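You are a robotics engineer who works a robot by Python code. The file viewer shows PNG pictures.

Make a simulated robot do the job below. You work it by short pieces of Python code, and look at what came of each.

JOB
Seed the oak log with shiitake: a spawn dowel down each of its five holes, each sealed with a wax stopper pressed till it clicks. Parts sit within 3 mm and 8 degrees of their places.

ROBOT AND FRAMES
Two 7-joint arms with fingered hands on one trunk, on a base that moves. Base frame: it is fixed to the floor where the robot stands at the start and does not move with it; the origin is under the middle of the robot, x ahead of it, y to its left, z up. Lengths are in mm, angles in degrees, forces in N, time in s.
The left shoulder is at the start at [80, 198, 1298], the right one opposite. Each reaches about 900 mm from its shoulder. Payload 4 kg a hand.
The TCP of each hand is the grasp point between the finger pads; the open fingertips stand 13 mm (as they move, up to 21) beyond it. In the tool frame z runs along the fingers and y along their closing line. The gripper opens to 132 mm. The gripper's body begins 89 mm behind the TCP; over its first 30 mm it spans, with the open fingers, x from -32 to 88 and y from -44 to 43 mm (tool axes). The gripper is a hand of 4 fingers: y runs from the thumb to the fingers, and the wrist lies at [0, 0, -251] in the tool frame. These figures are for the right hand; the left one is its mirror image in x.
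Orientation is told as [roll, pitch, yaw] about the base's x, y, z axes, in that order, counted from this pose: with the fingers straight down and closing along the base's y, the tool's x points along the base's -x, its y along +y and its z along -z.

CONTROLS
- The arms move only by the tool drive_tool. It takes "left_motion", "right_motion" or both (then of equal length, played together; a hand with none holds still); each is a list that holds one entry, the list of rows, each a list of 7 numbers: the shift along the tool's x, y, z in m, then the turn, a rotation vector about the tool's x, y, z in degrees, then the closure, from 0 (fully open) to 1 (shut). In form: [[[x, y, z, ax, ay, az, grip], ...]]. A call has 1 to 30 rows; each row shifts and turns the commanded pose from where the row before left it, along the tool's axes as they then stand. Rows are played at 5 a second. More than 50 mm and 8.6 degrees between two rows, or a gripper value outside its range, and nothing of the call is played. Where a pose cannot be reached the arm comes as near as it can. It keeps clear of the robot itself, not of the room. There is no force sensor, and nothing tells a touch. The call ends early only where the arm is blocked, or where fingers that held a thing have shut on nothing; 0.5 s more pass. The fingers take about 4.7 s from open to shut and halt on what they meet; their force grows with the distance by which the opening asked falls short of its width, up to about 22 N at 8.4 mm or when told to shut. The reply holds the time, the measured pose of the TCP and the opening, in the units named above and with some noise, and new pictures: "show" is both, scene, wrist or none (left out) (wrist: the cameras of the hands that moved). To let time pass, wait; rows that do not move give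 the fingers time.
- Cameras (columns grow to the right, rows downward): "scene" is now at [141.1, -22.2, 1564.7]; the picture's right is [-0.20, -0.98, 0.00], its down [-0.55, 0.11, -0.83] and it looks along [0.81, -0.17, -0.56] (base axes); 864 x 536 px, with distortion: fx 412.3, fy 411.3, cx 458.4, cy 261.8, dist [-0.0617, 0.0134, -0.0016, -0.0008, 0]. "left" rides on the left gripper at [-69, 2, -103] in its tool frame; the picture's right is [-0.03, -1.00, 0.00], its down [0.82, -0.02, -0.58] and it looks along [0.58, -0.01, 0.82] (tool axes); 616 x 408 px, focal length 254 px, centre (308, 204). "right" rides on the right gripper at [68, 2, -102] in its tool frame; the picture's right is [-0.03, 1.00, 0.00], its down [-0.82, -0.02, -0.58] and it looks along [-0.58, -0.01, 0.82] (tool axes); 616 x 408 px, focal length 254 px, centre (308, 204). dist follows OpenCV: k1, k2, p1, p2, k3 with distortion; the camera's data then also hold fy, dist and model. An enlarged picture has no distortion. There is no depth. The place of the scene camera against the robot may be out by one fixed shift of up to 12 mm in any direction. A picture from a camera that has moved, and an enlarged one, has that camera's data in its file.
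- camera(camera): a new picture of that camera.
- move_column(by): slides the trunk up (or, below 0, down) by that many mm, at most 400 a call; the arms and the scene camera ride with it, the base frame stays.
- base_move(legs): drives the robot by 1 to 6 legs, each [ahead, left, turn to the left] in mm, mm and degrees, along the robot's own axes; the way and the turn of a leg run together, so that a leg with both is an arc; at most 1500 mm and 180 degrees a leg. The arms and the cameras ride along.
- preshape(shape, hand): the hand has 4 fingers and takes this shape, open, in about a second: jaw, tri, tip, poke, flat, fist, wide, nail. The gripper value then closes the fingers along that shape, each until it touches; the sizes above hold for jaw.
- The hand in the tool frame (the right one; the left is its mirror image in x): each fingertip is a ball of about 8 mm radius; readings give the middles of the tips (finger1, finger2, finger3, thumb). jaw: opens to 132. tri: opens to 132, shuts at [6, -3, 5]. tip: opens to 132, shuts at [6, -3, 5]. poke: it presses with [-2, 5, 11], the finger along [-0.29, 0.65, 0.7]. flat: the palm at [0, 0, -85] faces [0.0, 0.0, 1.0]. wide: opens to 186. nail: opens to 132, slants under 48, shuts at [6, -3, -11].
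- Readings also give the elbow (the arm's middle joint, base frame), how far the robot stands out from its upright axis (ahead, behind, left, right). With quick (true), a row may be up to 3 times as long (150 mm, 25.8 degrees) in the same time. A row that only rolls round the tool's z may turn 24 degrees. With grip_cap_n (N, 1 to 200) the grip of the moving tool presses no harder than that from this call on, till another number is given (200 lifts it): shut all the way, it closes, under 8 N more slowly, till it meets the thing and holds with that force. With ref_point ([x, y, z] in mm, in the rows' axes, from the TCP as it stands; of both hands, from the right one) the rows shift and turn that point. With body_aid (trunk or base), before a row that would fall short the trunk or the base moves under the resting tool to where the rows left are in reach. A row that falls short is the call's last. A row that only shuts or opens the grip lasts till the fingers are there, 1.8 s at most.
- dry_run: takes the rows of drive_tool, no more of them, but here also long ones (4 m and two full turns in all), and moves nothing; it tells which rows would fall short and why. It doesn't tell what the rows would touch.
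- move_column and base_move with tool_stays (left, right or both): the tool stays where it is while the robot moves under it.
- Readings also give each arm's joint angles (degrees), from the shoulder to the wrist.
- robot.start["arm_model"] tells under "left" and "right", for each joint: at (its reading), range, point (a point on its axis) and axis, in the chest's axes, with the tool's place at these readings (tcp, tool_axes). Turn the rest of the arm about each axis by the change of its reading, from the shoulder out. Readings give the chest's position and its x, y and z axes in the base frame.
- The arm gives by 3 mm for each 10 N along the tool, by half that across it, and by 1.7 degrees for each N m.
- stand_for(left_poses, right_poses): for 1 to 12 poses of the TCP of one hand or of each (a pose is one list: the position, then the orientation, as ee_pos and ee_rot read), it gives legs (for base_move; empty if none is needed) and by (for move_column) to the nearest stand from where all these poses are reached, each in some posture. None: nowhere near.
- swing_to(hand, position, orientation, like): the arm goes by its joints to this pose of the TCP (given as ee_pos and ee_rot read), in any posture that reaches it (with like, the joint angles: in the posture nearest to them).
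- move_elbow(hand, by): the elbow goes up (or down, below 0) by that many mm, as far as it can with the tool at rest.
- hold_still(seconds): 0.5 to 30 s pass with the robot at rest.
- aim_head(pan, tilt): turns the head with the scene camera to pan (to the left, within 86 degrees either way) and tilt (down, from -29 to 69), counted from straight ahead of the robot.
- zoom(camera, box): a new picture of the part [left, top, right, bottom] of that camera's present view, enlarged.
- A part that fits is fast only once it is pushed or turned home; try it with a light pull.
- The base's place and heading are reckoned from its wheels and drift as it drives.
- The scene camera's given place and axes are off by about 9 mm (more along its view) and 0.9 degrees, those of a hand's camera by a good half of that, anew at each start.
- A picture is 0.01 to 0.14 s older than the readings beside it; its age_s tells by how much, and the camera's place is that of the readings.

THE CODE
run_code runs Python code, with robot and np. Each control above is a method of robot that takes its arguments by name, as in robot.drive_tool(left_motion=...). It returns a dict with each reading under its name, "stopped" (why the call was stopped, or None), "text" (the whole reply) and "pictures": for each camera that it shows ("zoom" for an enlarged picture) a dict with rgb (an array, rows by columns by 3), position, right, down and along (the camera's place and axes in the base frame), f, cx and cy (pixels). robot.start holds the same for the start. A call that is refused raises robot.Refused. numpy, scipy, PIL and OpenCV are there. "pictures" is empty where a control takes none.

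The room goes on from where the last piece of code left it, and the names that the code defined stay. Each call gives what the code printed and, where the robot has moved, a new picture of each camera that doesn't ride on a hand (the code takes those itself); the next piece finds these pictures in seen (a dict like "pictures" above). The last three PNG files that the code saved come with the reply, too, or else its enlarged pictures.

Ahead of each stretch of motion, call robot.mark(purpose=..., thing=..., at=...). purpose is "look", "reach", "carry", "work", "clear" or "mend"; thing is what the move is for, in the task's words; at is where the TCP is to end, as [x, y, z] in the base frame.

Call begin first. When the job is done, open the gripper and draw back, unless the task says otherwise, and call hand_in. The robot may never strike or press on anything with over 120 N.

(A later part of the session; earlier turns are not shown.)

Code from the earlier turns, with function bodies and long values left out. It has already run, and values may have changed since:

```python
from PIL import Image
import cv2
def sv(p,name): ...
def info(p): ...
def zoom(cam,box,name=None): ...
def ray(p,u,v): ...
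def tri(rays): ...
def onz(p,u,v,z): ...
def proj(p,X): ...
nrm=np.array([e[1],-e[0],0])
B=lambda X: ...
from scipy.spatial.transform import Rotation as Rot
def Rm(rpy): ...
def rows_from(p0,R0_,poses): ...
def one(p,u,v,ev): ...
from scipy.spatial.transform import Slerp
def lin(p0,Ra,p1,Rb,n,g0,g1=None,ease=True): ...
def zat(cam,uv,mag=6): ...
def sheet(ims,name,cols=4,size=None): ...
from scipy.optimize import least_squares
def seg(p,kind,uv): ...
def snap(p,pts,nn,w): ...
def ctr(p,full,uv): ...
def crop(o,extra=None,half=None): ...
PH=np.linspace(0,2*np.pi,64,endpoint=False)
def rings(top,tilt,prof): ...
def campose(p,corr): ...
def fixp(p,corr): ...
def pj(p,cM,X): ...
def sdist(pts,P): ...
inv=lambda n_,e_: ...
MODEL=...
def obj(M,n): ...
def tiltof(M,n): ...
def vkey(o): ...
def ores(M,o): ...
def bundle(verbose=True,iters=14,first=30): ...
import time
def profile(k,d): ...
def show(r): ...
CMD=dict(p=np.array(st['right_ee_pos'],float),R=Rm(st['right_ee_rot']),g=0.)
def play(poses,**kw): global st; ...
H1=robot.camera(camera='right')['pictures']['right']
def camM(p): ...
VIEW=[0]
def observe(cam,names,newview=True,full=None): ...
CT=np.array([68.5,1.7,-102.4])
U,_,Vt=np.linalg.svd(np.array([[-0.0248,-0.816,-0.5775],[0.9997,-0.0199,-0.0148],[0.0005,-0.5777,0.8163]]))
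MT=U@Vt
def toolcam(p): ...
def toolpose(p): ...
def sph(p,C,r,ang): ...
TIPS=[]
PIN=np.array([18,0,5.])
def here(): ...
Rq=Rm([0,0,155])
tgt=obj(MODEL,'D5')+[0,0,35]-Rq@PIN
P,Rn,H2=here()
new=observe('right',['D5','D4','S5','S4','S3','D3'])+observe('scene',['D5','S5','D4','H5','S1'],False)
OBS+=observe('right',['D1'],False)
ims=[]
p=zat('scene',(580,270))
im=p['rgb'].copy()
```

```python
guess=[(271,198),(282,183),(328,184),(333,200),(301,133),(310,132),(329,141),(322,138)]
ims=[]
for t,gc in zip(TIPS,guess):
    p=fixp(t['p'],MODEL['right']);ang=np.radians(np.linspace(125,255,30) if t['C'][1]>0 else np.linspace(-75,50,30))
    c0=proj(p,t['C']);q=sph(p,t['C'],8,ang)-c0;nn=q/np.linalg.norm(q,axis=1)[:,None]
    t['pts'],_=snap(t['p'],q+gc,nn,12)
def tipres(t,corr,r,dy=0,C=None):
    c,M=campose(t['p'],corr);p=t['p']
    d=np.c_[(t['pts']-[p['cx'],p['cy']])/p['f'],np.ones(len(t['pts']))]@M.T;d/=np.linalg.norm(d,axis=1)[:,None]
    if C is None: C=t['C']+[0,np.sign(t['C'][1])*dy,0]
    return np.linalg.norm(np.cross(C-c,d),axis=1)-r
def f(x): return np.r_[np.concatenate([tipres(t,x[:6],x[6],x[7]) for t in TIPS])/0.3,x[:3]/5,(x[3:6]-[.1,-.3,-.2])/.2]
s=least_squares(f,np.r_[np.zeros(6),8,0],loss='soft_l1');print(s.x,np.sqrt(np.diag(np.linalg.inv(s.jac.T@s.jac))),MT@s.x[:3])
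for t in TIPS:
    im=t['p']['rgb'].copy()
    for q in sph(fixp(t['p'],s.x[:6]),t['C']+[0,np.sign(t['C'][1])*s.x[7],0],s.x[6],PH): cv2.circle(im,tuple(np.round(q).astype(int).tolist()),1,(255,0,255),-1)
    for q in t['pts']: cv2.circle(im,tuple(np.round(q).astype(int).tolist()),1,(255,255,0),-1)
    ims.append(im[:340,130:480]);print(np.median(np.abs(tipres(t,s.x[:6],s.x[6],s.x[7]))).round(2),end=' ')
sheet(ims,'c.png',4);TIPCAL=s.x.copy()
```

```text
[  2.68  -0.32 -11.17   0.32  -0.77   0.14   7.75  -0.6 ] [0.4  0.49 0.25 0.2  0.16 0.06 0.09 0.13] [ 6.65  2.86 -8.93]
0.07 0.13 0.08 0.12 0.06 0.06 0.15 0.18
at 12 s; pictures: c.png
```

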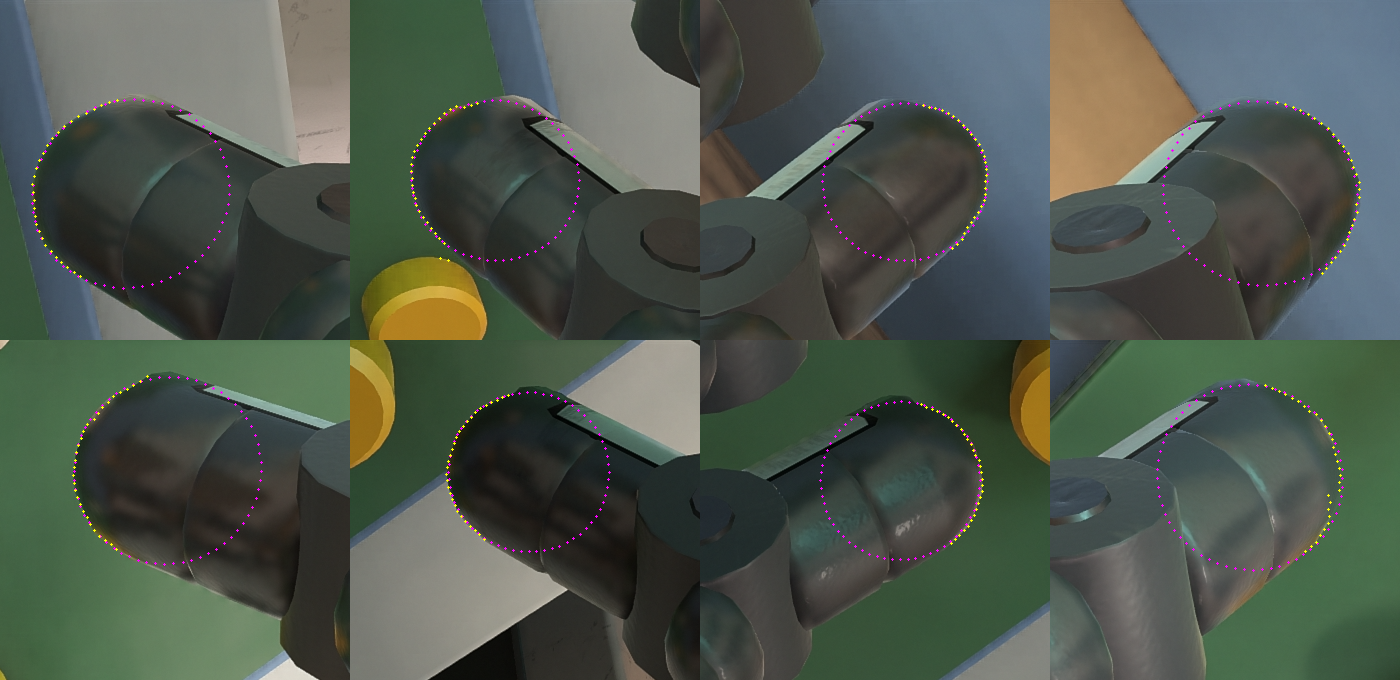

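```python
ST=[]
for C,gc,a0,a1 in (([18,-20.9,5],(427,223),-30,110),([-18,-20.9,5],(402,308),-40,100),([-18,20.9,5],(532,351),90,250)):
    C=np.array(C,float);pp=fixp(p_scene:=zat('scene',(580,270)),MODEL['scene']);W=P+Rn@C
    q=sph(pp,W,8,np.radians(np.linspace(a0,a1,20)))-proj(pp,W);nn=q/np.linalg.norm(q,axis=1)[:,None]
    ST.append(dict(p=p_scene,C=C,pts=snap(p_scene,q+gc,nn,4)[0],hp=H2,view=2))
MODEL['tip']=np.array([7.75,-0.6]);MODEL['fs']=np.zeros(2);MODEL['right']=TIPCAL[:6].copy()
def fp(M,p,cam):
    q=dict(p);k=1+M['fs'][0 if cam=='right' else 1];q['f']=p['f']*k
    if 'fy' in p: q['fy']=p['fy']*k
    return q
def ores(M,o):
    cM=campose(o['p'],M[o['cam']]+M[vkey(o)])
    return sdist(o['pts'],pj(fp(M,o['p'],o['cam']),cM,rings(obj(M,o['n']),tiltof(M,o['n']),profile(o['n'][0],M['dims']))))
def truetool(M,hp,v):
    c,Mw=campose(hp,M['right']+v);ct,Mt=campose(toolcam(hp),M['right']);R=Mw@Mt.T;return c-R@ct,R
def blocks():
    out=[]
    for o in OBS: out.append(([o['cam'],vkey(o),o['n'],'z'+o['n'][0],'dims','slope','fs'],lambda M,o=o:ores(M,o)))
    for t in TIPS: out.append((['right','tip','fs'],lambda M,t=t:5*tipres(dict(t,p=fp(M,t['p'],'right')),M['right'],*M['tip'])))
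    def sres(M,t):
        Pw,Rw=truetool(M,t['hp'],M['vright%d'%t['view']])
        return 3*tipres(dict(t,p=fp(M,t['p'],'scene')),M['scene']+M['vscene%d'%t['view']],M['tip'][0],C=Pw+Rw@(t['C']+[0,np.sign(t['C'][1])*M['tip'][1],0]))
    for t in ST: out.append((['scene','tip','fs','vright%d'%t['view'],'vscene%d'%t['view']],lambda M,t=t:sres(M,t)))
    return out
def bundle(verbose=True,iters=14,first=30,vs=(.6,.08),fsg=0.005):
    for o in OBS: MODEL.setdefault(vkey(o),np.zeros(6))
    keys=list(MODEL);off={};n=0
    for k in keys: off[k]=n;n+=len(MODEL[k])
    x=np.concatenate([MODEL[k] for k in keys]);mu=x.copy();sg=np.full(n,100.)
    for k in keys:
        s=slice(off[k],off[k]+len(MODEL[k]))
        if k=='right': mu[s]=0;sg[s]=[4,4,8,.4,.4,.4]
        elif k=='scene': mu[s]=0;sg[s]=[8,8,14,.7,.7,.7]
        elif k[0]=='v': mu[s]=0;sg[s]=np.repeat(vs,3)*(1 if k[1]=='r' else .4)
        elif k=='slope': mu[s]=0;sg[s]=.003
        elif k=='fs': mu[s]=0;sg[s]=fsg
        elif k[0]=='D': mu[off[k]+2:off[k]+4]=0;sg[off[k]+2:off[k]+4]=.03
    un=lambda x:{k:x[off[k]:off[k]+len(MODEL[k])] for k in keys};BL=blocks()
    for it in range(iters):
        A=np.diag(1/sg**2);g=(x-mu)/sg**2;c=max(1.0,first*0.55**it);M=un(x)
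        for ks,fn in BL:
            r0=fn(M);ids=np.concatenate([np.arange(off[k],off[k]+len(MODEL[k])) for k in ks]);J=np.zeros((len(r0),len(ids)))
            for j,i in enumerate(ids):
                x[i]+=1e-5;J[:,j]=(fn(M)-r0)/1e-5;x[i]-=1e-5
            w=1/(1+(r0/c)**2)/(2.5**2)
            A[np.ix_(ids,ids)]+=J.T@(J*w[:,None]);g[ids]+=J.T@(w*r0)
        x-=np.linalg.solve(A,g)
    sd=un(np.sqrt(np.diag(np.linalg.inv(A))));MODEL.update({k:v.copy() for k,v in un(x).items()})
    if verbose:
        for k in keys: print(k,*((np.round(MODEL[k],4).tolist(),'+-',np.round(sd[k],4).tolist()) if k in('slope','fs') else (MODEL[k],'+-',sd[k])))
        print([round(float(np.median(np.abs(fn(MODEL)))),2) for ks,fn in BL])
bundle(first=60,iters=18)
```

```text
right [  2.33  -0.69 -11.63   0.15  -0.62   0.1 ] +- [0.21 0.25 0.5  0.09 0.08 0.07]
scene [ 3.46 -6.6  -9.1   0.25  0.09  0.04] +- [2.3  2.05 4.09 0.15 0.17 0.1 ]
dims [ 5.95  1.2  14.61 10.94  1.5   9.45  6.41] +- [  0.03 100.     0.14   0.04 100.     0.12   0.04]
zD [887.98] +- [0.59]
zS [883.32] +- [0.61]
zH [970.46] +- [0.73]
slope [0.0001, -0.0009] +- [0.0025, 0.0014]
S1 [738.03 131.19] +- [0.79 1.16]
D1 [788.81 101.05   0.01   0.01] +- [0.67 1.04 0.01 0.02]
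H1 [957.34 132.47] +- [0.94 1.19]
S2 [766.27  35.91] +- [0.62 0.83]
D2 [817.21   5.98   0.01   0.  ] +- [0.54 0.74 0.01 0.01]
H2 [957.21  49.59] +- [0.84 0.91]
S3 [794.76 -59.24] +- [0.49 0.57]
D3 [844.9  -90.38   0.    -0.01] +- [0.44 0.5  0.01 0.01]
H3 [1002.74  -19.74] +- [0.84 0.72]
S4 [ 823.23 -154.41] +- [0.41 0.42]
D4 [ 873.84 -184.89    0.02   -0.  ] +- [0.41 0.4  0.01 0.01]
H4 [1002.64 -102.75] +- [0.75 0.52]
S5 [ 851.72 -249.55] +- [0.4  0.43]
D5 [ 902.44 -279.64    0.02   -0.01] +- [0.44 0.47 0.01 0.01]
H5 [1048.29 -171.96] +- [0.78 0.51]
vright0 [-0.48  0.21  0.78 -0.02  0.01 -0.02] +- [0.48 0.41 0.41 0.07 0.06 0.06]
vscene0 [-0.01 -0.01 -0.01  0.   -0.    0.01] +- [0.22 0.22 0.22 0.02 0.02 0.03]
vright1 [ 0.33 -0.29 -0.48  0.05 -0.   -0.02] +- [0.39 0.39 0.39 0.06 0.06 0.06]
vscene1 [-0.    0.01  0.   -0.   -0.    0.  ] +- [0.22 0.22 0.21 0.02 0.02 0.02]
vright2 [-0.56  0.73  0.19 -0.06 -0.04 -0.  ] +- [0.43 0.48 0.4  0.07 0.07 0.06]
vscene2 [ 0.02 -0.01  0.01 -0.    0.   -0.01] +- [0.22 0.22 0.21 0.02 0.02 0.02]
tip [ 7.73 -0.54] +- [0.15 0.2 ]
fs [0.0001, -0.0002] +- [0.0026, 0.0046]
[0.23, 0.2, 0.19, 0.17, 0.53, 0.48, 0.28, 0.37, 0.54, 0.17, 0.13, 0.13, 0.19, 0.31, 0.33, 0.35, 0.31, 0.15, 0.13, 0.16, 0.47, 0.54, 0.67, 0.44, 0.21, 0.22, 0.2, 0.22, 0.21, 0.13, 0.15, 0.13, 0.18, 0.19, 0.52, 0.36, 0.48, 0.21, 0.53, 0.12, 0.16, 0.36, 0.54, 0.55, 0.33, 0.55, 0.44, 0.6, 1.07, 0.78, 1.71, 0.54, 1.01]
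at 12 s; pictures: 104_zoom.png, 105_zoom.png, 106_zoom.png
```

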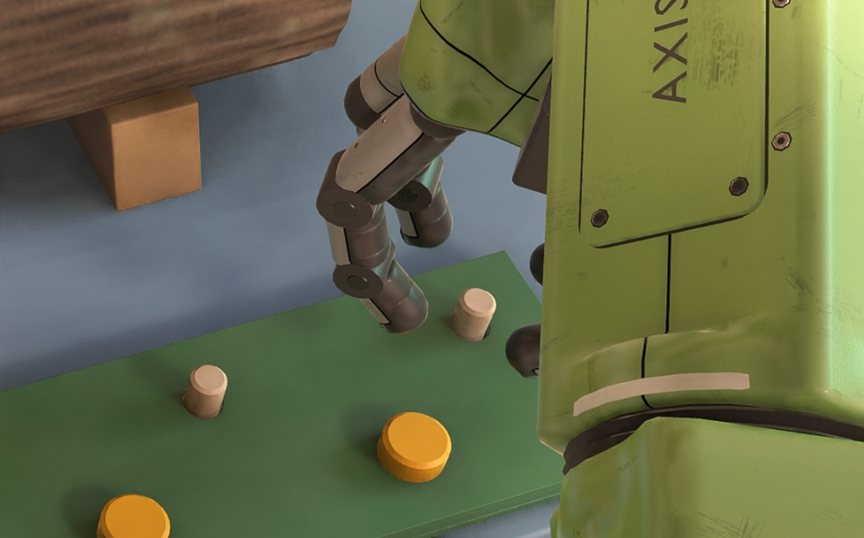

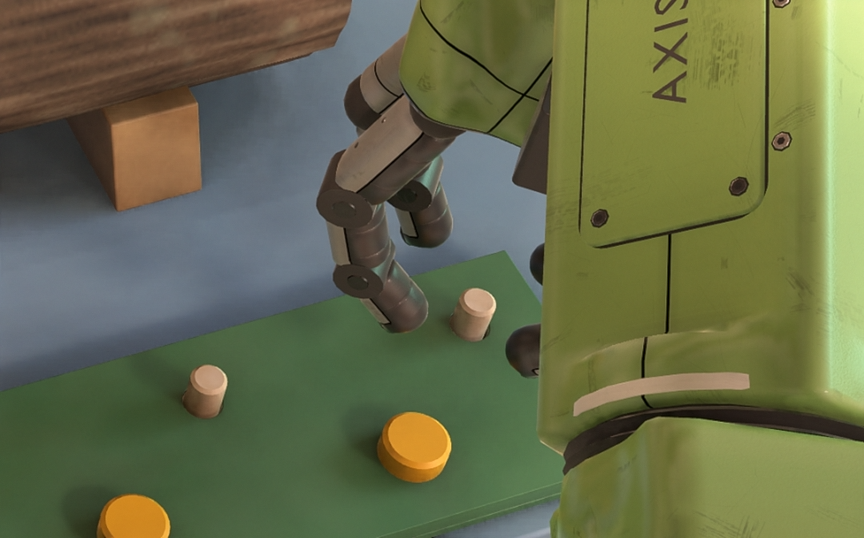

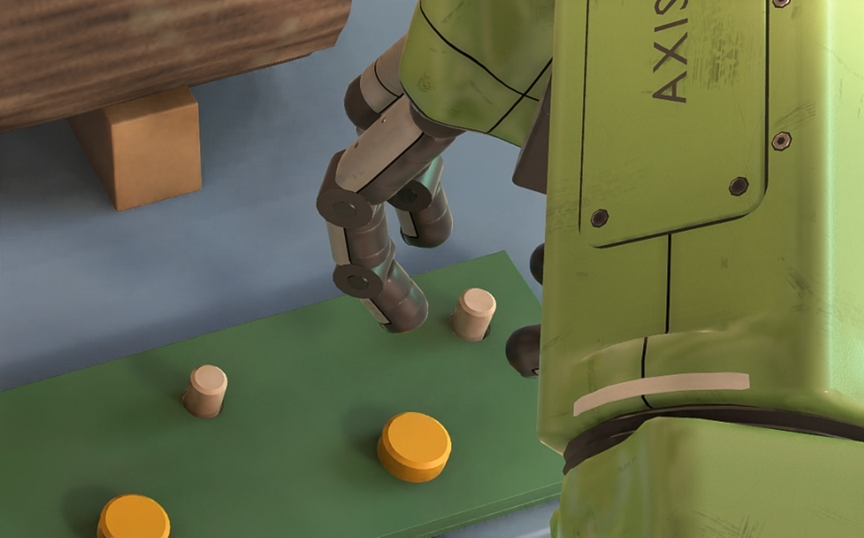

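```python
def hullpts(Pp,n=70):
    h=cv2.convexHull(Pp.astype(np.float32))[:,0].astype(float);h=np.r_[h,h[:1]]
    s=np.r_[0,np.cumsum(np.linalg.norm(np.diff(h,axis=0),axis=1))];t=np.linspace(0,s[-1],n,endpoint=False)
    F=lambda t:np.stack([np.interp(t%s[-1],s,h[:,i]) for i in(0,1)],1)
    d=F(t+2)-F(t-2);d/=np.linalg.norm(d,axis=1)[:,None];return F(t),np.stack([d[:,1],-d[:,0]],1)
def cMof(p): return np.array(p['position'],float),np.array([p['right'],p['down'],p['along']],float).T
RIN={'D':4.75,'S':9.45}
def feats(kind,L=None):
    d=MODEL['dims']
    if kind=='H': return [profile('H',d)]
    pr=profile(kind,d)
    if kind=='D' and L: pr=pr[:2]+[(d[0],L-1.2),(d[0]-1.2,L)]
    return [pr,[(RIN[kind],0)]]
def track(kind,ps,X0,tilt0=(0,0),L=None,sg=(5,5,1,.05,.05),wins=(14,8,4,3),freeL=False):
    x0=np.r_[X0,tilt0,L or 0.];x=x0.copy()
    for w in wins:
        E=[]
        for p in ps:
            k=p['f']/np.linalg.norm(x[:3]-p['position'])/11
            for j,pr in enumerate(feats(kind,x[5])):
                if j==1 and (w>5 or k<.5): continue
                q,nn=hullpts(pj(p,cMof(p),rings(x[:3],x[3:5],pr)));q,g=snap(p,q,nn,max(2.5,w*k));E.append((p,j,q[g>6]))
        def f(x): return np.r_[np.concatenate([sdist(q,pj(p,cMof(p),rings(x[:3],x[3:5],feats(kind,x[5])[j]))) for p,j,q in E]),2*(x[:5]-x0[:5])/sg,(x[5]-x0[5])*(0.1 if freeL else 1e3)]
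        for it in range(6):
            r=f(x);W=1/(1+(r/max(.8,w/4))**2);W[-6:]=1;nv=6 if L else 5
            J=np.stack([(f(x+1e-5*np.eye(6)[i])-r)/1e-5 for i in range(nv)],1);x[:nv]-=np.linalg.solve(J.T@(J*W[:,None]),J.T@(W*r))
    r=f(x)[:-6];ims=[]
    for p in ps:
        Q=[hullpts(pj(p,cMof(p),rings(x[:3],x[3:5],pr)),50)[0] for pr in feats(kind,x[5])];ims.append(draw(p,Q))
    return x,round(float(np.mean(np.abs(r)<1)),2),ims
def draw(p,Q,k0=1.9,N=420):
    A=np.concatenate(Q);c=(A.max(0)+A.min(0))/2;h=np.abs(A-c).max()*k0;k=N/2/h;M=np.array([[k,0,N/2-k*c[0]],[0,k,N/2-k*c[1]]])
    out=cv2.warpAffine(p['rgb'],M,(N,N),flags=cv2.INTER_CUBIC)
    for i,q in enumerate(Q):
        for u in q: cv2.circle(out,tuple(np.round(u*k+M[:,2]).astype(int).tolist()),1,[(255,0,255),(0,255,255),(255,255,0)][i%3],-1)
    return out
def shot(cam,X,size=34,full=None):
    full=full or robot.camera(camera=cam)['pictures'][cam];q=fixp(full,MODEL[cam])
    uv=proj(q,X);sz=q['f']*size/((X-q['position'])@q['along'])
    return fixp(zat(cam,uv,min(6,full['rgb'].shape[0]/sz)),MODEL[cam])
Pt,Rt=truetool(MODEL,H2,MODEL['vright2']);print(Pt,P)
D=obj(MODEL,'D5');goal=D-4.5*np.r_[MODEL['D5'][2:],1]
delta=goal-(Pt+Rt@PIN);print('delta',delta)
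robot.mark(purpose='reach',thing='spawn dowel 1 (right end of the rack)',at=(CMD['p']+delta).round().tolist())
play(lin(CMD['p'],CMD['R'],CMD['p']+delta,CMD['R'],4,0.8,0.84))
P,Rn,Hh=here();print(P)
ph=shot('right',D-[0,0,5],40);psn=shot('scene',D-[0,0,5])
x,q,ims=track('D',[ph],D,MODEL['D5'][2:]);print(x,q,'in tool',Rn.T@(x[:3]-P))
x2,q,im2=track('D',[psn],D,MODEL['D5'][2:]);print(x2,q)
sheet(ims+im2,'c.png',2);sv(ph,'a.png');sv(psn,'b.png')
```

```text
[ 885.09 -267.86  925.3 ] [ 885.54 -268.82  924.96]
delta [  0.96  -4.06 -36.65]
t 13.5 stop None pos [887.0, -272.4, 886.4] rot [0.1, 0.2, 154.9] w 22.9 
  tips [[18.7, 17.6, 5.2], [-18.5, 18.4, 5.3], [-17.8, -18.4, 5.1], [18.3, -18.9, 5.2]] 
  J [28.6, -8.5, 80.6, 30.1, 134.5, 127.6, -122.4] chest [311.4, -12.5, 1294.8] cmd [ 887.68 -272.21  887.29] g 0.84
[ 887.62 -272.39  889.21]
[ 901.8  -279.84  887.91    0.01   -0.      0.  ] 0.89 in tool [16.    0.72  1.35]
[ 902.46 -279.8   888.2     0.02   -0.03    0.  ] 0.74
at 14 s; pictures: scene, c.png, a.png, b.png
```

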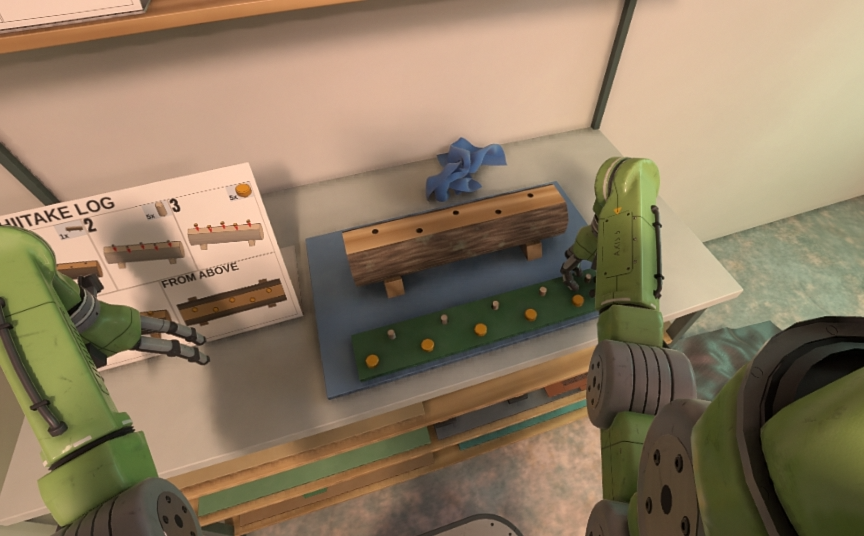

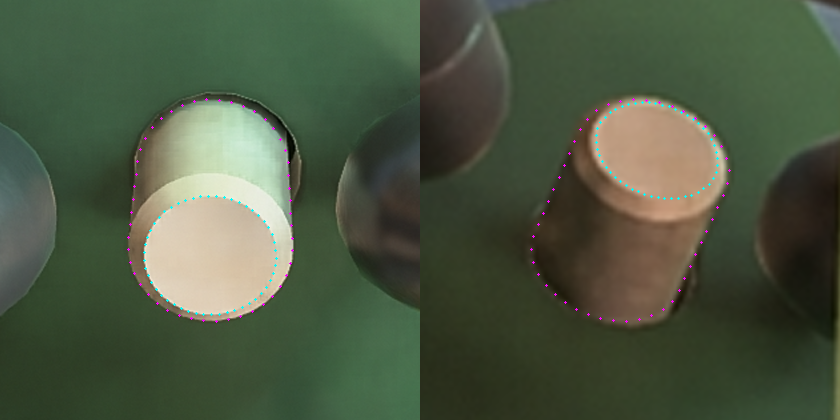

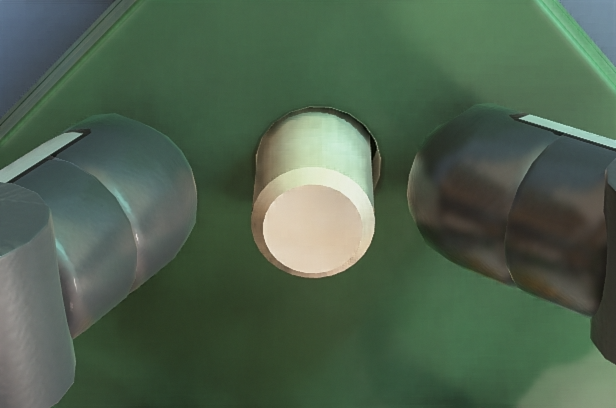

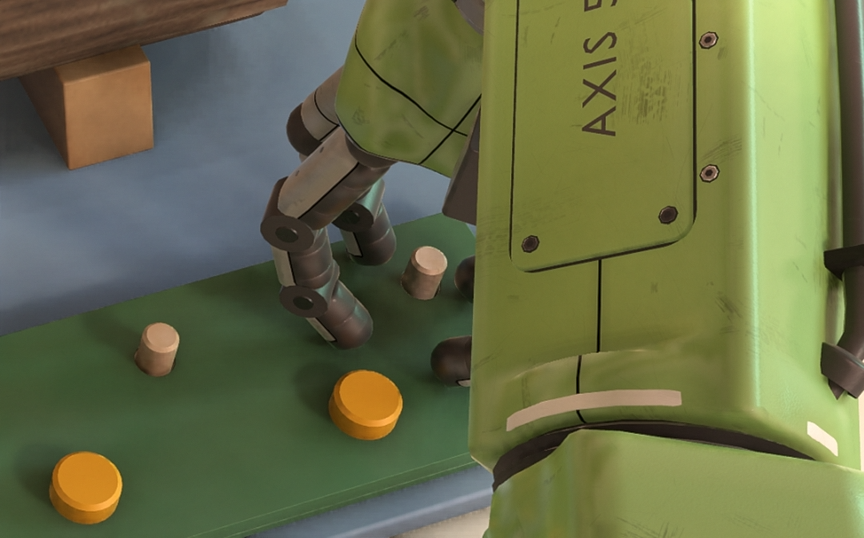

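```python
def settle():
    last=None
    for i in range(8):
        P,Rn,H=here()
        if last is not None and np.linalg.norm(P-last)<0.02: return P,Rn,H
        last=P;time.sleep(0.6)
    return P,Rn,H
P,Rn,Hh=settle();print(P)
ph=shot('right',D-[0,0,5],40);psn=shot('scene',D-[0,0,5])
for sz in (0.01,1,5):
    x,q,ims=track('D',[ph],D,MODEL['D5'][2:],sg=(5,5,sz,.05,.05));print(x,q,'in tool',Rn.T@(x[:3]-P))
new=observe('right',['D5','S5','D1'])+observe('scene',['S5','H5'],False)
OBS+=new;bundle(False,first=10);print([np.median(np.abs(ores(MODEL,o))).round(2) for o in new],MODEL['vright%d'%VIEW[0]])
Pt,Rt=truetool(MODEL,Hh,MODEL['vright%d'%VIEW[0]]);print(Rt.T@(obj(MODEL,'D5')-Pt),MODEL['D5'],MODEL['dims'],MODEL['right'])
im=psn['rgb'].copy()
for C in ([18,18,5],[-18,18,5],[-18,-18,5],[18,-18,5]):
    for q in sph(psn,Pt+Rt@C,7.75,PH[::2]): cv2.circle(im,tuple(np.round(q).astype(int).tolist()),1,(255,0,255),-1)
Image.fromarray(cv2.resize(im[170:420,250:550],None,fx=3,fy=3)).save('b.png')
```

```text
[ 887.62 -272.39  889.21]
[ 901.92 -279.91  888.19    0.01   -0.      0.  ] 0.9 in tool [16.14  0.74  1.07]
[ 901.78 -279.83  887.88    0.01   -0.      0.  ] 0.89 in tool [15.99  0.72  1.37]
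[ 901.74 -279.81  887.81    0.01   -0.      0.  ] 0.89 in tool [15.94  0.72  1.45]
[np.float64(0.48), np.float64(0.27), np.float64(0.88), np.float64(0.24), np.float64(0.13)] [-0.32 -0.1   0.03  0.03 -0.02  0.04]
[16.3   0.75  0.93] [ 902.31 -279.73    0.02   -0.01] [ 5.95  1.2  14.54 10.93  1.5   9.41  6.4 ] [  2.29  -0.66 -11.69   0.16  -0.61   0.12]
at 14 s; pictures: b.png
```

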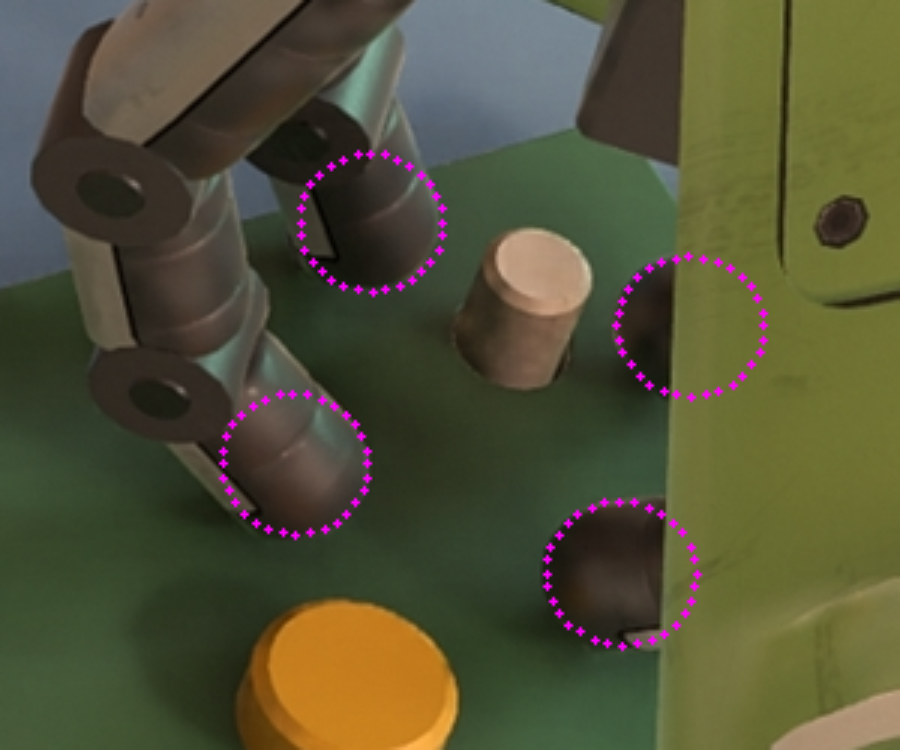

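```python
d=Rn@np.array([-1.8,0.74,0.6]);p1=CMD['p']+d
play([(p1,CMD['R'],0.84),(p1,CMD['R'],0.84),(p1,CMD['R'],1.0)],grip_cap_n=10)
P,Rn,Hh=settle();print(P)
ph=shot('right',D-[0,0,5],40);psn=shot('scene',D-[0,0,5])
x,q,ims=track('D',[ph],D,MODEL['D5'][2:]);print(x,q,'in tool',Rn.T@(x[:3]-P))
sheet(ims,'c.png',2);sv(ph,'a.png');sv(psn,'b.png')
```

```text
t 15.6 stop None pos [885.7, -272.9, 888.7] rot [0.1, 0.3, 154.9] w 3.6 
  tips [[17.9, 12.2, 5.2], [-17.1, 4.5, 4.8], [-17.3, -5.9, 3.7], [18.2, -10.5, 4.6]] 
  J [28.6, -9.2, 81.0, 30.5, 134.4, 127.6, -122.4] chest [311.0, -12.4, 1294.8] cmd [ 885.73 -272.12  886.69] g 1.0
[ 886.29 -272.95  888.  ]
[ 903.56 -281.04  887.68    0.03   -0.      0.  ] 0.33 in tool [19.07 -0.01  0.43]
at 16 s; pictures: scene, c.png, a.png, b.png
```

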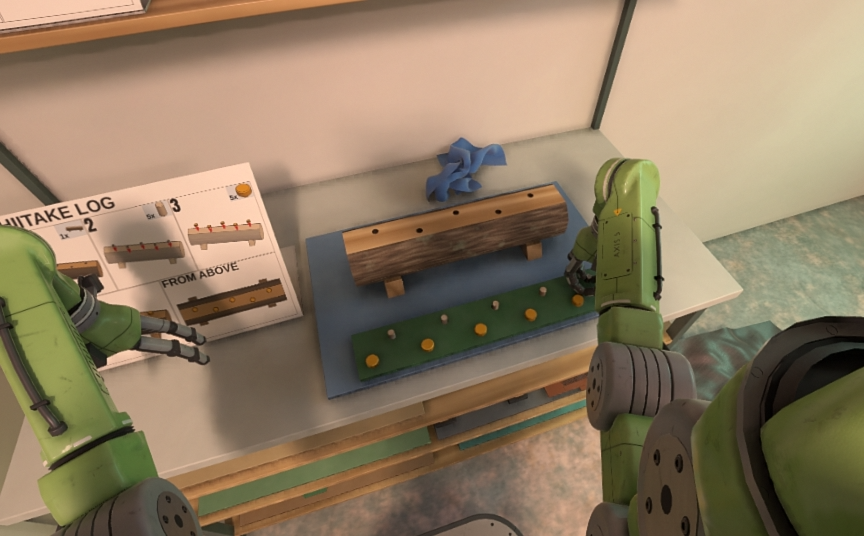

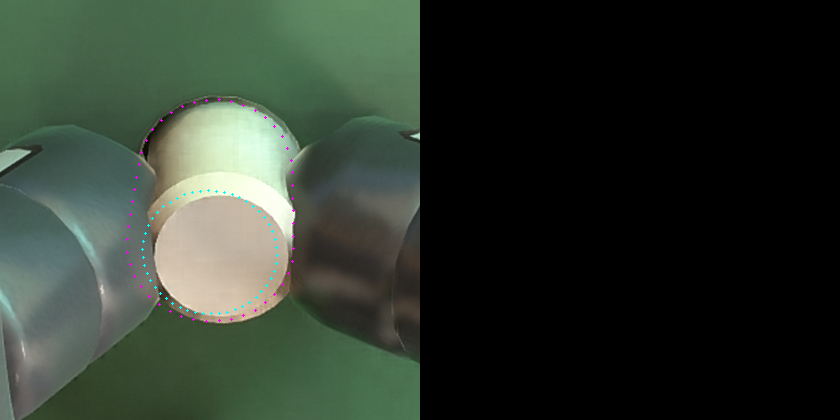

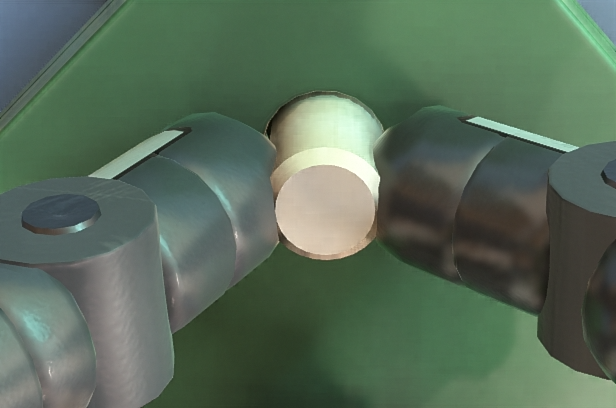

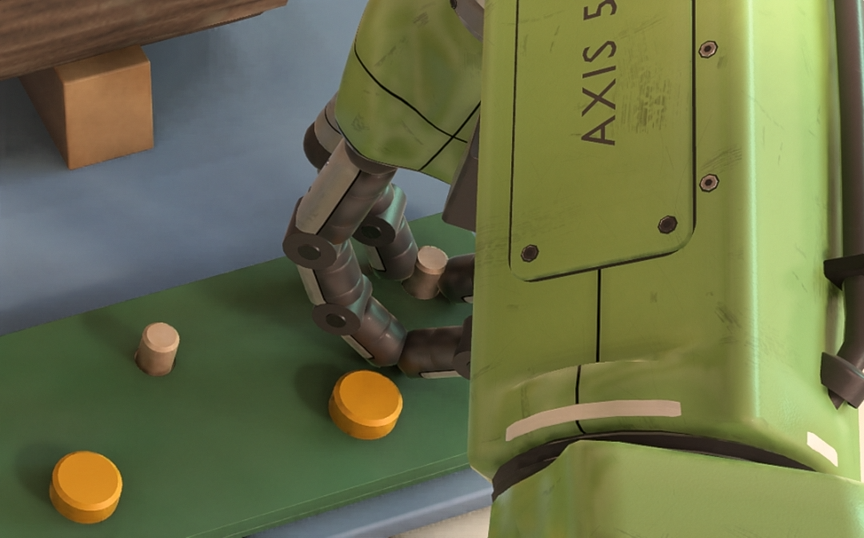

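```python
def bez(cp,n=200):
    from math import comb
    t=np.linspace(0,1,n)[:,None];k=len(cp)-1
    return sum(comb(k,i)*t**i*(1-t)**(k-i)*np.array(c,float) for i,c in enumerate(cp))
def timed(path,n,Ra,Rb,g0,g1=None,rw=(0.08,0.95),gw=(0,1)):
    g1=g0 if g1 is None else g1
    s=np.r_[0,np.cumsum(np.linalg.norm(np.diff(path,axis=0),axis=1))];sl=Slerp([0,1],Rot.from_matrix([Ra,Rb]));out=[]
    for i in range(1,n+1):
        t=i/n;u=0.5*(10*t**3-15*t**4+6*t**5)+0.5*(3*t*t-2*t**3)
        w=float(np.clip((u-rw[0])/(rw[1]-rw[0]),0,1));v=float(np.clip((u-gw[0])/(gw[1]-gw[0]),0,1))
        out.append((np.array([np.interp(u*s[-1],s,path[:,j]) for j in range(3)]),sl([w]).as_matrix()[0],g0+(g1-g0)*v))
    return out
UP=np.array([0,0,1.])
def logclear(poses,pts):
    h=[obj(MODEL,'H%d'%i) for i in(1,2,3,4,5)];c=(h[0]+h[2]+h[4])/6+(h[1]+h[3])/4;m=1e9
    for p,R,g in poses:
        for q,r in pts:
            X=p+R@np.array(q,float);a=(X-c)@nrm;z_=X[2]-c[2]
            m=min(m,max(np.hypot(a,z_+46)-54,z_)-r)
    return round(m,1)
def carry_path(p0,p1):
    a=p0+16*UP;d=p1-p0;d[2]=0
    return np.r_[bez([p0,a],20),bez([a,np.r_[a[:2],p1[2]+5],p1-0.3*d+25*UP,p1])]
Rq=Rm([0,0,165]);Hc=obj(MODEL,'H5');p1=Hc+37*UP-Rq@np.array([18.5,0.5,0.5])
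poses=timed(carry_path(CMD['p'],p1),15,CMD['R'],Rq,1.0)
print(logclear(poses,[((18,0,27),6),((-18,0,5),8),((95,0,-89),0)]))
robot.mark(purpose='carry',thing='spawn dowel 1 into the right-hand hole',at=(Hc+14*UP-Rq@np.array([18.5,0.5,0.5])).round().tolist())
play(poses)
P,Rn,Hh=settle();print(P)
X=P+Rn@[18.5,.5,.5]
ph=shot('right',X-15*UP,55);psn=shot('scene',X-20*UP)
x,q,ims=track('D',[ph,psn],X,L=22,freeL=True,sg=(3,3,2,.1,.1));print(x,q,'in tool',Rn.T@(x[:3]-P))
xh,q,im2=track('H',[ph],Hc);print(xh,q,Hc)
sheet(ims+im2,'c.png',3);sv(ph,'a.png');sv(psn,'b.png')
```

```text
4.6
t 19.1 stop None pos [1028.6, -166.6, 1007.6] rot [-0.2, 0.2, 165.0] w 3.4 
  tips [[18.4, 11.3, 6.3], [-17.1, 4.5, 4.8], [-17.3, -5.9, 3.7], [18.2, -10.5, 4.6]] 
  J [15.6, 42.0, 49.4, 15.2, 129.9, 134.8, -124.3] chest [312.8, -11.3, 1294.6] cmd [1030.39 -166.81 1008.1 ] g 1.0
[1030.06 -167.18 1008.04]
[1047.41 -172.67 1006.21    0.02   -0.01   22.78] 0.69 in tool [18.17  0.82  1.9 ]
[1049.59 -172.16  970.42   -0.      0.      0.  ] 0.95 [1048.13 -172.08  970.6 ]
at 19 s; pictures: scene, c.png, a.png, b.png
```

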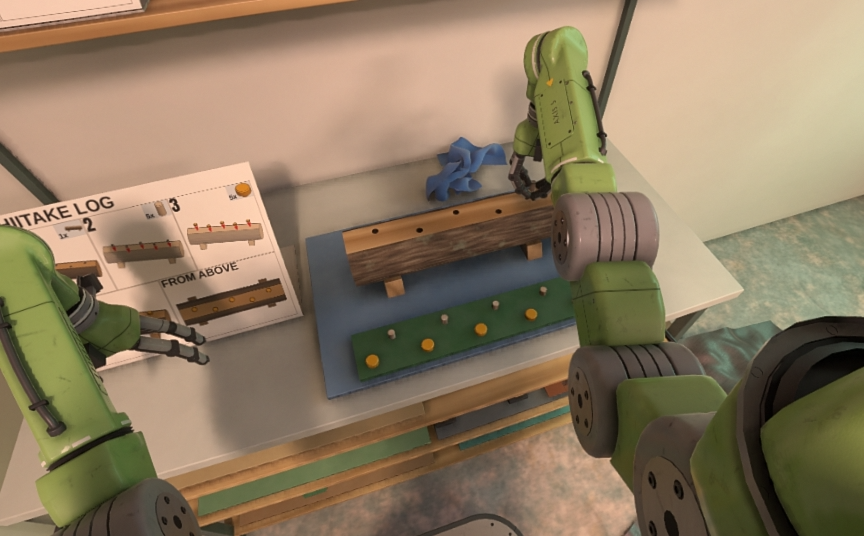

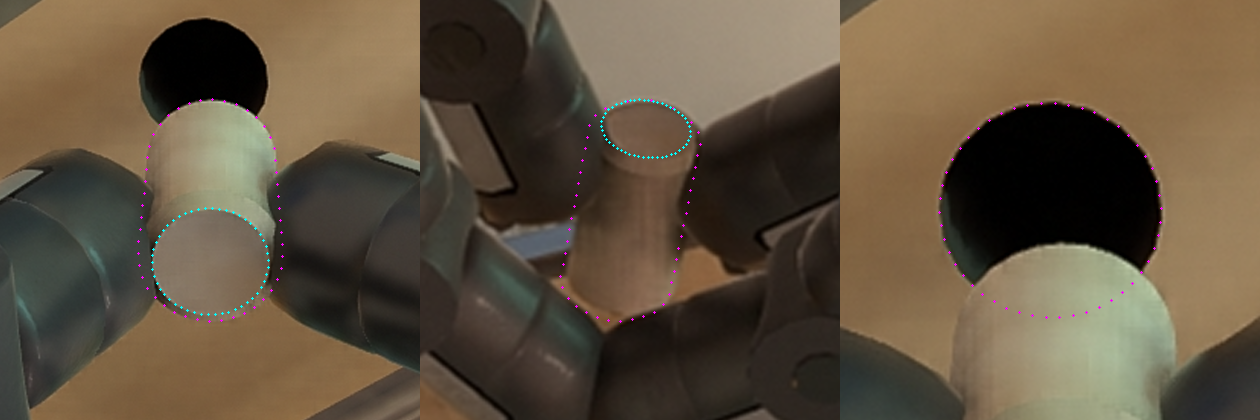

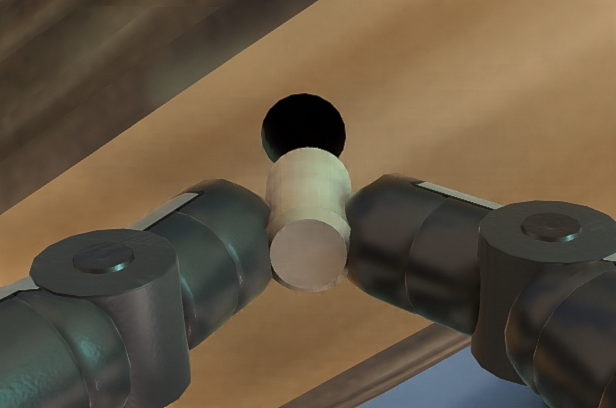

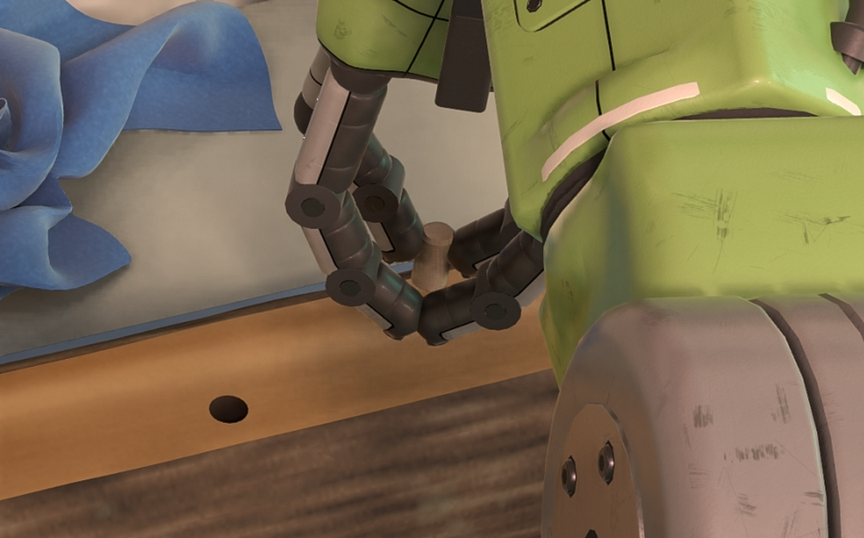

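```python
def shifted(p,d):
    q=dict(p);q['position']=np.array(p['position'])+d;return q
def axis(x):
    a=np.r_[x[3:5],1];return a/np.linalg.norm(a)
for sz in (.01,3):
    xh,q,im2=track('H',[ph],Hc,sg=(5,5,sz,.002,.002));print('hole',xh,q)
    ph2=shifted(ph,Hc-xh[:3]);Pt=P+Hc-xh[:3]
    for ps in ([ph2,psn],[ph2]):
      for L,fr in ((23,True),(22,False),(24,False)):
        x,q,ims=track('D',ps,Pt+Rn@[18.5,.8,.8],L=L,freeL=fr,sg=(3,3,1,.1,.1));print(len(ps),x[:3],np.degrees(x[3:5]),x[5].round(2),q,'in tool',Rn.T@(x[:3]-Pt),'bottom-hole',x[:3]-axis(x)*x[5]-Hc)
x,q,ims=track('D',[ph2,psn],Pt+Rn@[18.5,.8,.8],L=23,freeL=True,sg=(3,3,1,.1,.1));sheet(ims,'c.png',2,1.5)
```

```text
hole [1049.65 -172.18  970.6    -0.      0.      0.  ] 0.95
2 [1046.39 -172.85 1006.95] [ 1.4 -1.2] 22.47 0.63 in tool [18.74  0.96  1.17] bottom-hole [-2.29 -0.31 13.89]
2 [1046.21 -173.5  1006.78] [ 0.56 -2.98] 22.0 0.5 in tool [18.73  1.63  1.33] bottom-hole [-2.14 -0.27 14.21]
2 [1046.51 -173.68 1007.11] [ 2.84 -3.76] 24.0 0.43 in tool [19.07  1.73  1.  ] bottom-hole [-2.8  -0.03 12.59]
1 [1046.15 -173.71 1006.89] [-0.64 -3.45] 21.2 0.49 in tool [18.73  1.85  1.23] bottom-hole [-1.74 -0.36 15.13]
1 [1046.19 -173.7  1006.91] [ 0.34 -3.58] 22.0 0.49 in tool [18.77  1.84  1.2 ] bottom-hole [-2.06 -0.25 14.36]
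1 [1046.51 -173.84 1007.26] [ 2.7  -4.18] 24.0 0.55 in tool [19.11  1.89  0.85] bottom-hole [-2.75 -0.02 12.75]
hole [1049.48 -172.12  970.09   -0.      0.      0.  ] 0.96
2 [1046.26 -173.49 1006.95] [ 1.23 -3.09] 22.7 0.52 in tool [18.59  1.6   1.67] bottom-hole [-2.36 -0.19 13.68]
2 [1046.12 -173.45 1006.88] [ 0.25 -2.78] 22.0 0.47 in tool [18.45  1.59  1.75] bottom-hole [-2.1 -0.3 14.3]
2 [1046.33 -173.68 1007.2 ] [ 2.3  -3.72] 24.0 0.46 in tool [18.71  1.76  1.43] bottom-hole [-2.76 -0.05 12.66]
1 [1046.32 -173.77 1007.4 ] [-0.64 -3.45] 21.2 0.49 in tool [18.73  1.85  1.23] bottom-hole [-1.57 -0.42 15.63]
1 [1046.37 -173.77 1007.42] [ 0.34 -3.58] 22.0 0.49 in tool [18.77  1.84  1.2 ] bottom-hole [-1.89 -0.31 14.86]
1 [1046.68 -173.9  1007.77] [ 2.7  -4.18] 24.0 0.55 in tool [19.11  1.89  0.85] bottom-hole [-2.58 -0.08 13.26]
at 19 s; pictures: c.png
```

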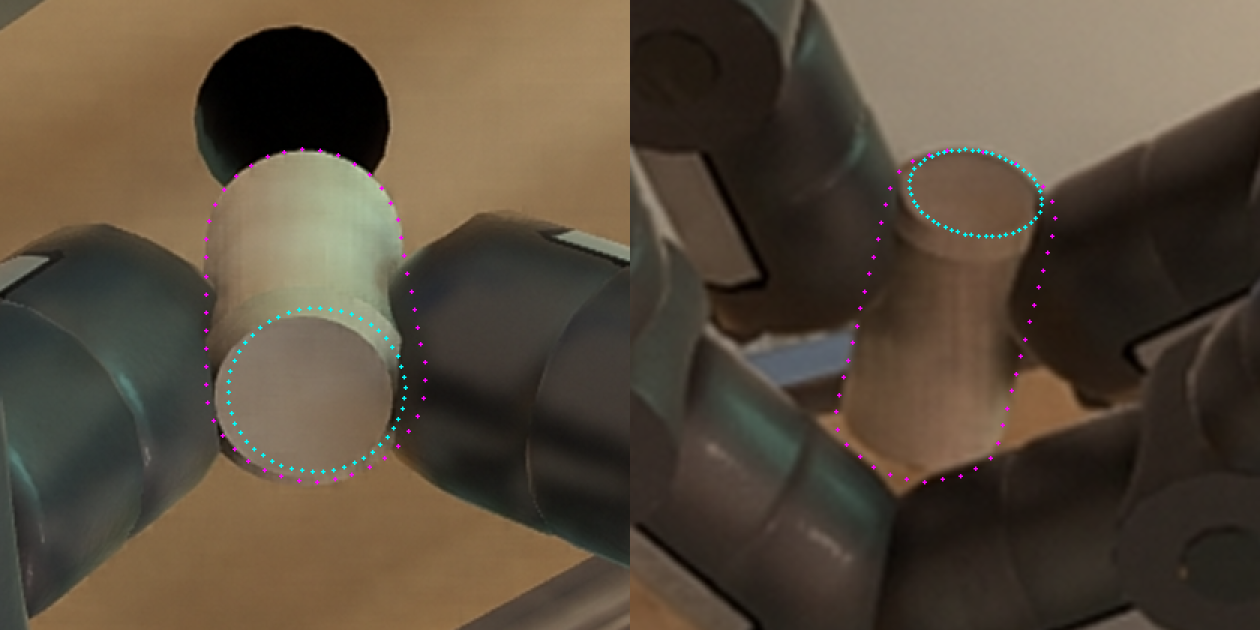

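```python
def track(kind,ps,X0,tilt0=(0,0),L=None,sg=(5,5,1,.05,.05),wins=(14,8,4,3),freeL=False,mask=()):
    x0=np.r_[X0,tilt0,L or 0.];x=x0.copy()
    for w in wins:
        E=[]
        for p in ps:
            k=p['f']/np.linalg.norm(x[:3]-p['position'])/11
            for j,pr in enumerate(feats(kind,x[5])):
                if j==1 and ((w>5 and not len(mask)) or k<.5): continue
                q,nn=hullpts(pj(p,cMof(p),rings(x[:3],x[3:5],pr)));ok=np.ones(len(q),bool)
                if j==0:
                    for C,r in mask: ok&=np.linalg.norm(q-proj(p,C),axis=1)>r*p['f']/np.linalg.norm(C-p['position'])
                if ok.sum()<3: continue
                q,g=snap(p,q[ok],nn[ok],max(2.5,w*k));E.append((p,j,q[g>5]))
        def f(x): return np.r_[np.concatenate([sdist(q,pj(p,cMof(p),rings(x[:3],x[3:5],feats(kind,x[5])[j]))) for p,j,q in E]),2*(x[:5]-x0[:5])/sg,(x[5]-x0[5])*(0.1 if freeL else 1e3)]
        for it in range(6):
            r=f(x);W=1/(1+(r/max(.8,w/4))**2);W[-6:]=1;nv=6 if L else 5
            J=np.stack([(f(x+1e-5*np.eye(6)[i])-r)/1e-5 for i in range(nv)],1);x[:nv]-=np.linalg.solve(J.T@(J*W[:,None]),J.T@(W*r))
    r=f(x)[:-6];ims=[]
    for p in ps:
        Q=[hullpts(pj(p,cMof(p),rings(x[:3],x[3:5],pr)),50)[0] for pr in feats(kind,x[5])];ims.append(draw(p,Q))
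    return x,round(float(np.mean(np.abs(r)<1)),2),ims
def tipmask(P,R,y): return [(P+R@[18,.8+s*y,5],9.5) for s in(1,-1)]+[(P+R@[-18,s*5,5],9.5) for s in(1,-1)]
for L in (20,21,22):
    x,q,ims=track('D',[ph2],Pt+Rn@[18.3,.8,1.2],L=L,sg=(3,3,1,.1,.1),mask=tipmask(Pt,Rn,11.3));print(x[:3],np.degrees(x[3:5]),x[5].round(2),q,'in tool',Rn.T@(x[:3]-Pt),'bottom-hole',x[:3]-axis(x)*x[5]-Hc)
    if L==20: keep=x,ims
x,ims=keep
c=proj(psn,x[:3]-10*UP).astype(int);cr=psn['rgb'][c[1]-50:c[1]+50,c[0]-50:c[0]+50].astype(float)
cr=cv2.resize(cr,None,fx=6.3,fy=6.3,interpolation=cv2.INTER_CUBIC);sat=np.clip((cr[...,2]/(cr[...,0]+1)-.4)*1000,0,255)
cr=np.clip((cr-50)*2.2,0,255).astype(np.uint8);s3=np.repeat(sat[...,None],3,2).astype(np.uint8)
for u in hullpts(pj(psn,cMof(psn),rings(x[:3],x[3:5],feats('D',20)[0])),50)[0]:
    for I in(cr,s3): cv2.circle(I,tuple(np.round((u-c+50.5)*6.3).astype(int).tolist()),1,(255,0,255),-1)
sheet([cv2.resize(ims[0],(630,630)),cr,s3],'c.png',3)
```

```text
[1046.69 -172.91 1008.26] [-1.76 -0.06] 20.0 0.9 in tool [18.86  0.93  0.37] bottom-hole [-0.83 -0.81 17.66]
[1046.51 -172.85 1007.88] [-0.72 -0.38] 21.0 0.96 in tool [18.67  0.92  0.74] bottom-hole [-1.36 -0.63 16.28]
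[1046.32 -172.79 1007.48] [ 0.17 -0.68] 22.0 0.94 in tool [18.47  0.91  1.14] bottom-hole [-1.88 -0.45 14.88]
at 19 s; pictures: c.png
```

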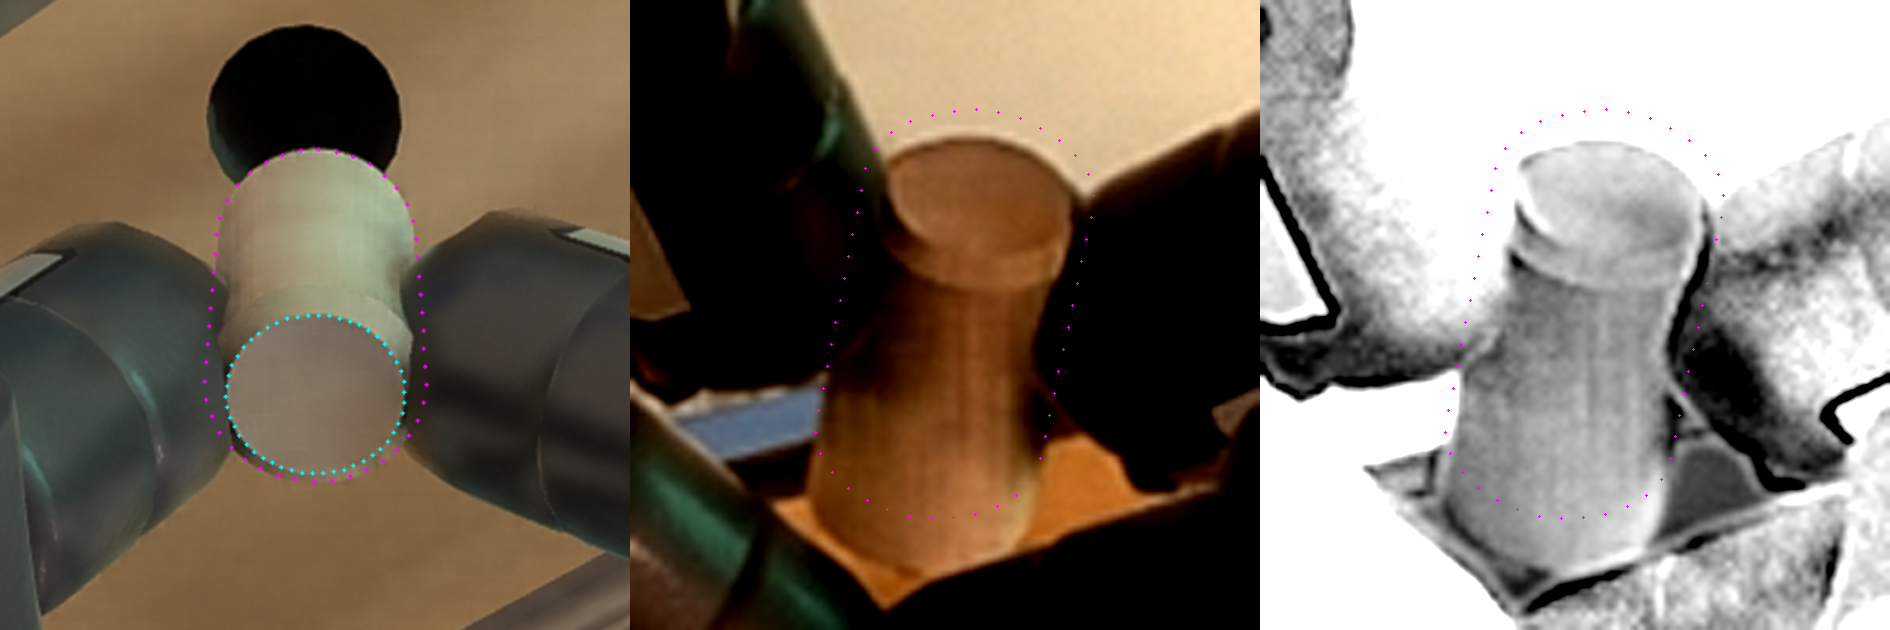

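```python
def down_path(p0,d):
    d=np.array(d,float);return bez([p0,p0+[d[0],d[1],d[2]*.2],p0+[d[0],d[1],d[2]*.4],p0+[d[0],d[1],d[2]*.6],p0+d])
play(timed(down_path(CMD['p'],[2.05,0.4,-11.5]),5,CMD['R'],CMD['R'],1.0))
def meas_dowel(hn,inh=(18.5,.9,1.2),scene=True):
    global P,Rn,Hh,ph,psn
    P,Rn,Hh=settle();Hc=obj(MODEL,hn);X=P+Rn@inh
    ph=shot('right',(X+Hc)/2,45);psn=shot('scene',X-15*UP);mk=tipmask(P,Rn,11.3)
    x,q,ims=track('D',[ph],X,L=22,sg=(3,3,.5,.1,.1),mask=mk,wins=(20,14,8,4,3))
    bot=x[:3]-axis(x)*22
    xh,qh,im2=track('H',[ph],Hc+HOFF,sg=(5,5,.4,.002,.002),mask=[(bot+UP,6.6),(bot+8*UP,6.6)]+mk,wins=(20,14,8,4,3))
    print('P',P,'dowel in tool',Rn.T@(x[:3]-P),'tilt',np.degrees(x[3:5]),q,'| hole off',xh[:3]-Hc,qh,'| bottom-hole',bot-xh[:3])
    xs=x.copy();xs[:3]+=Hc-xh[:3]
    im3=draw(psn,[hullpts(pj(psn,cMof(psn),rings(xs[:3],xs[3:5],pr)),40)[0] for pr in feats('D',22)])
    sheet(ims+im2+[im3],'c.png',3,1.2);return x,bot-xh[:3]
HOFF=np.array([1.4,0,0])
x,err=meas_dowel('H5')
```

```text
t 20.6 stop None pos [1029.2, -166.2, 999.4] rot [-0.2, 0.2, 165.0] w 3.4 
  tips [[18.4, 11.3, 6.3], [-17.1, 4.5, 4.8], [-17.3, -5.9, 3.7], [18.2, -10.5, 4.6]] 
  J [15.6, 41.8, 47.8, 16.2, 130.9, 133.4, -123.2] chest [312.8, -11.4, 1294.6] cmd [1032.44 -166.41  996.6 ] g 1.0
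P [1031.56 -167.21  998.57] dowel in tool [18.46  0.9   1.17] tilt [ 0.12 -0.78] 0.99 | hole off [ 1.25  0.06 -0.02] 1.0 | bottom-hole [-0.26 -0.53  4.91]
at 21 s; pictures: scene, c.png
```

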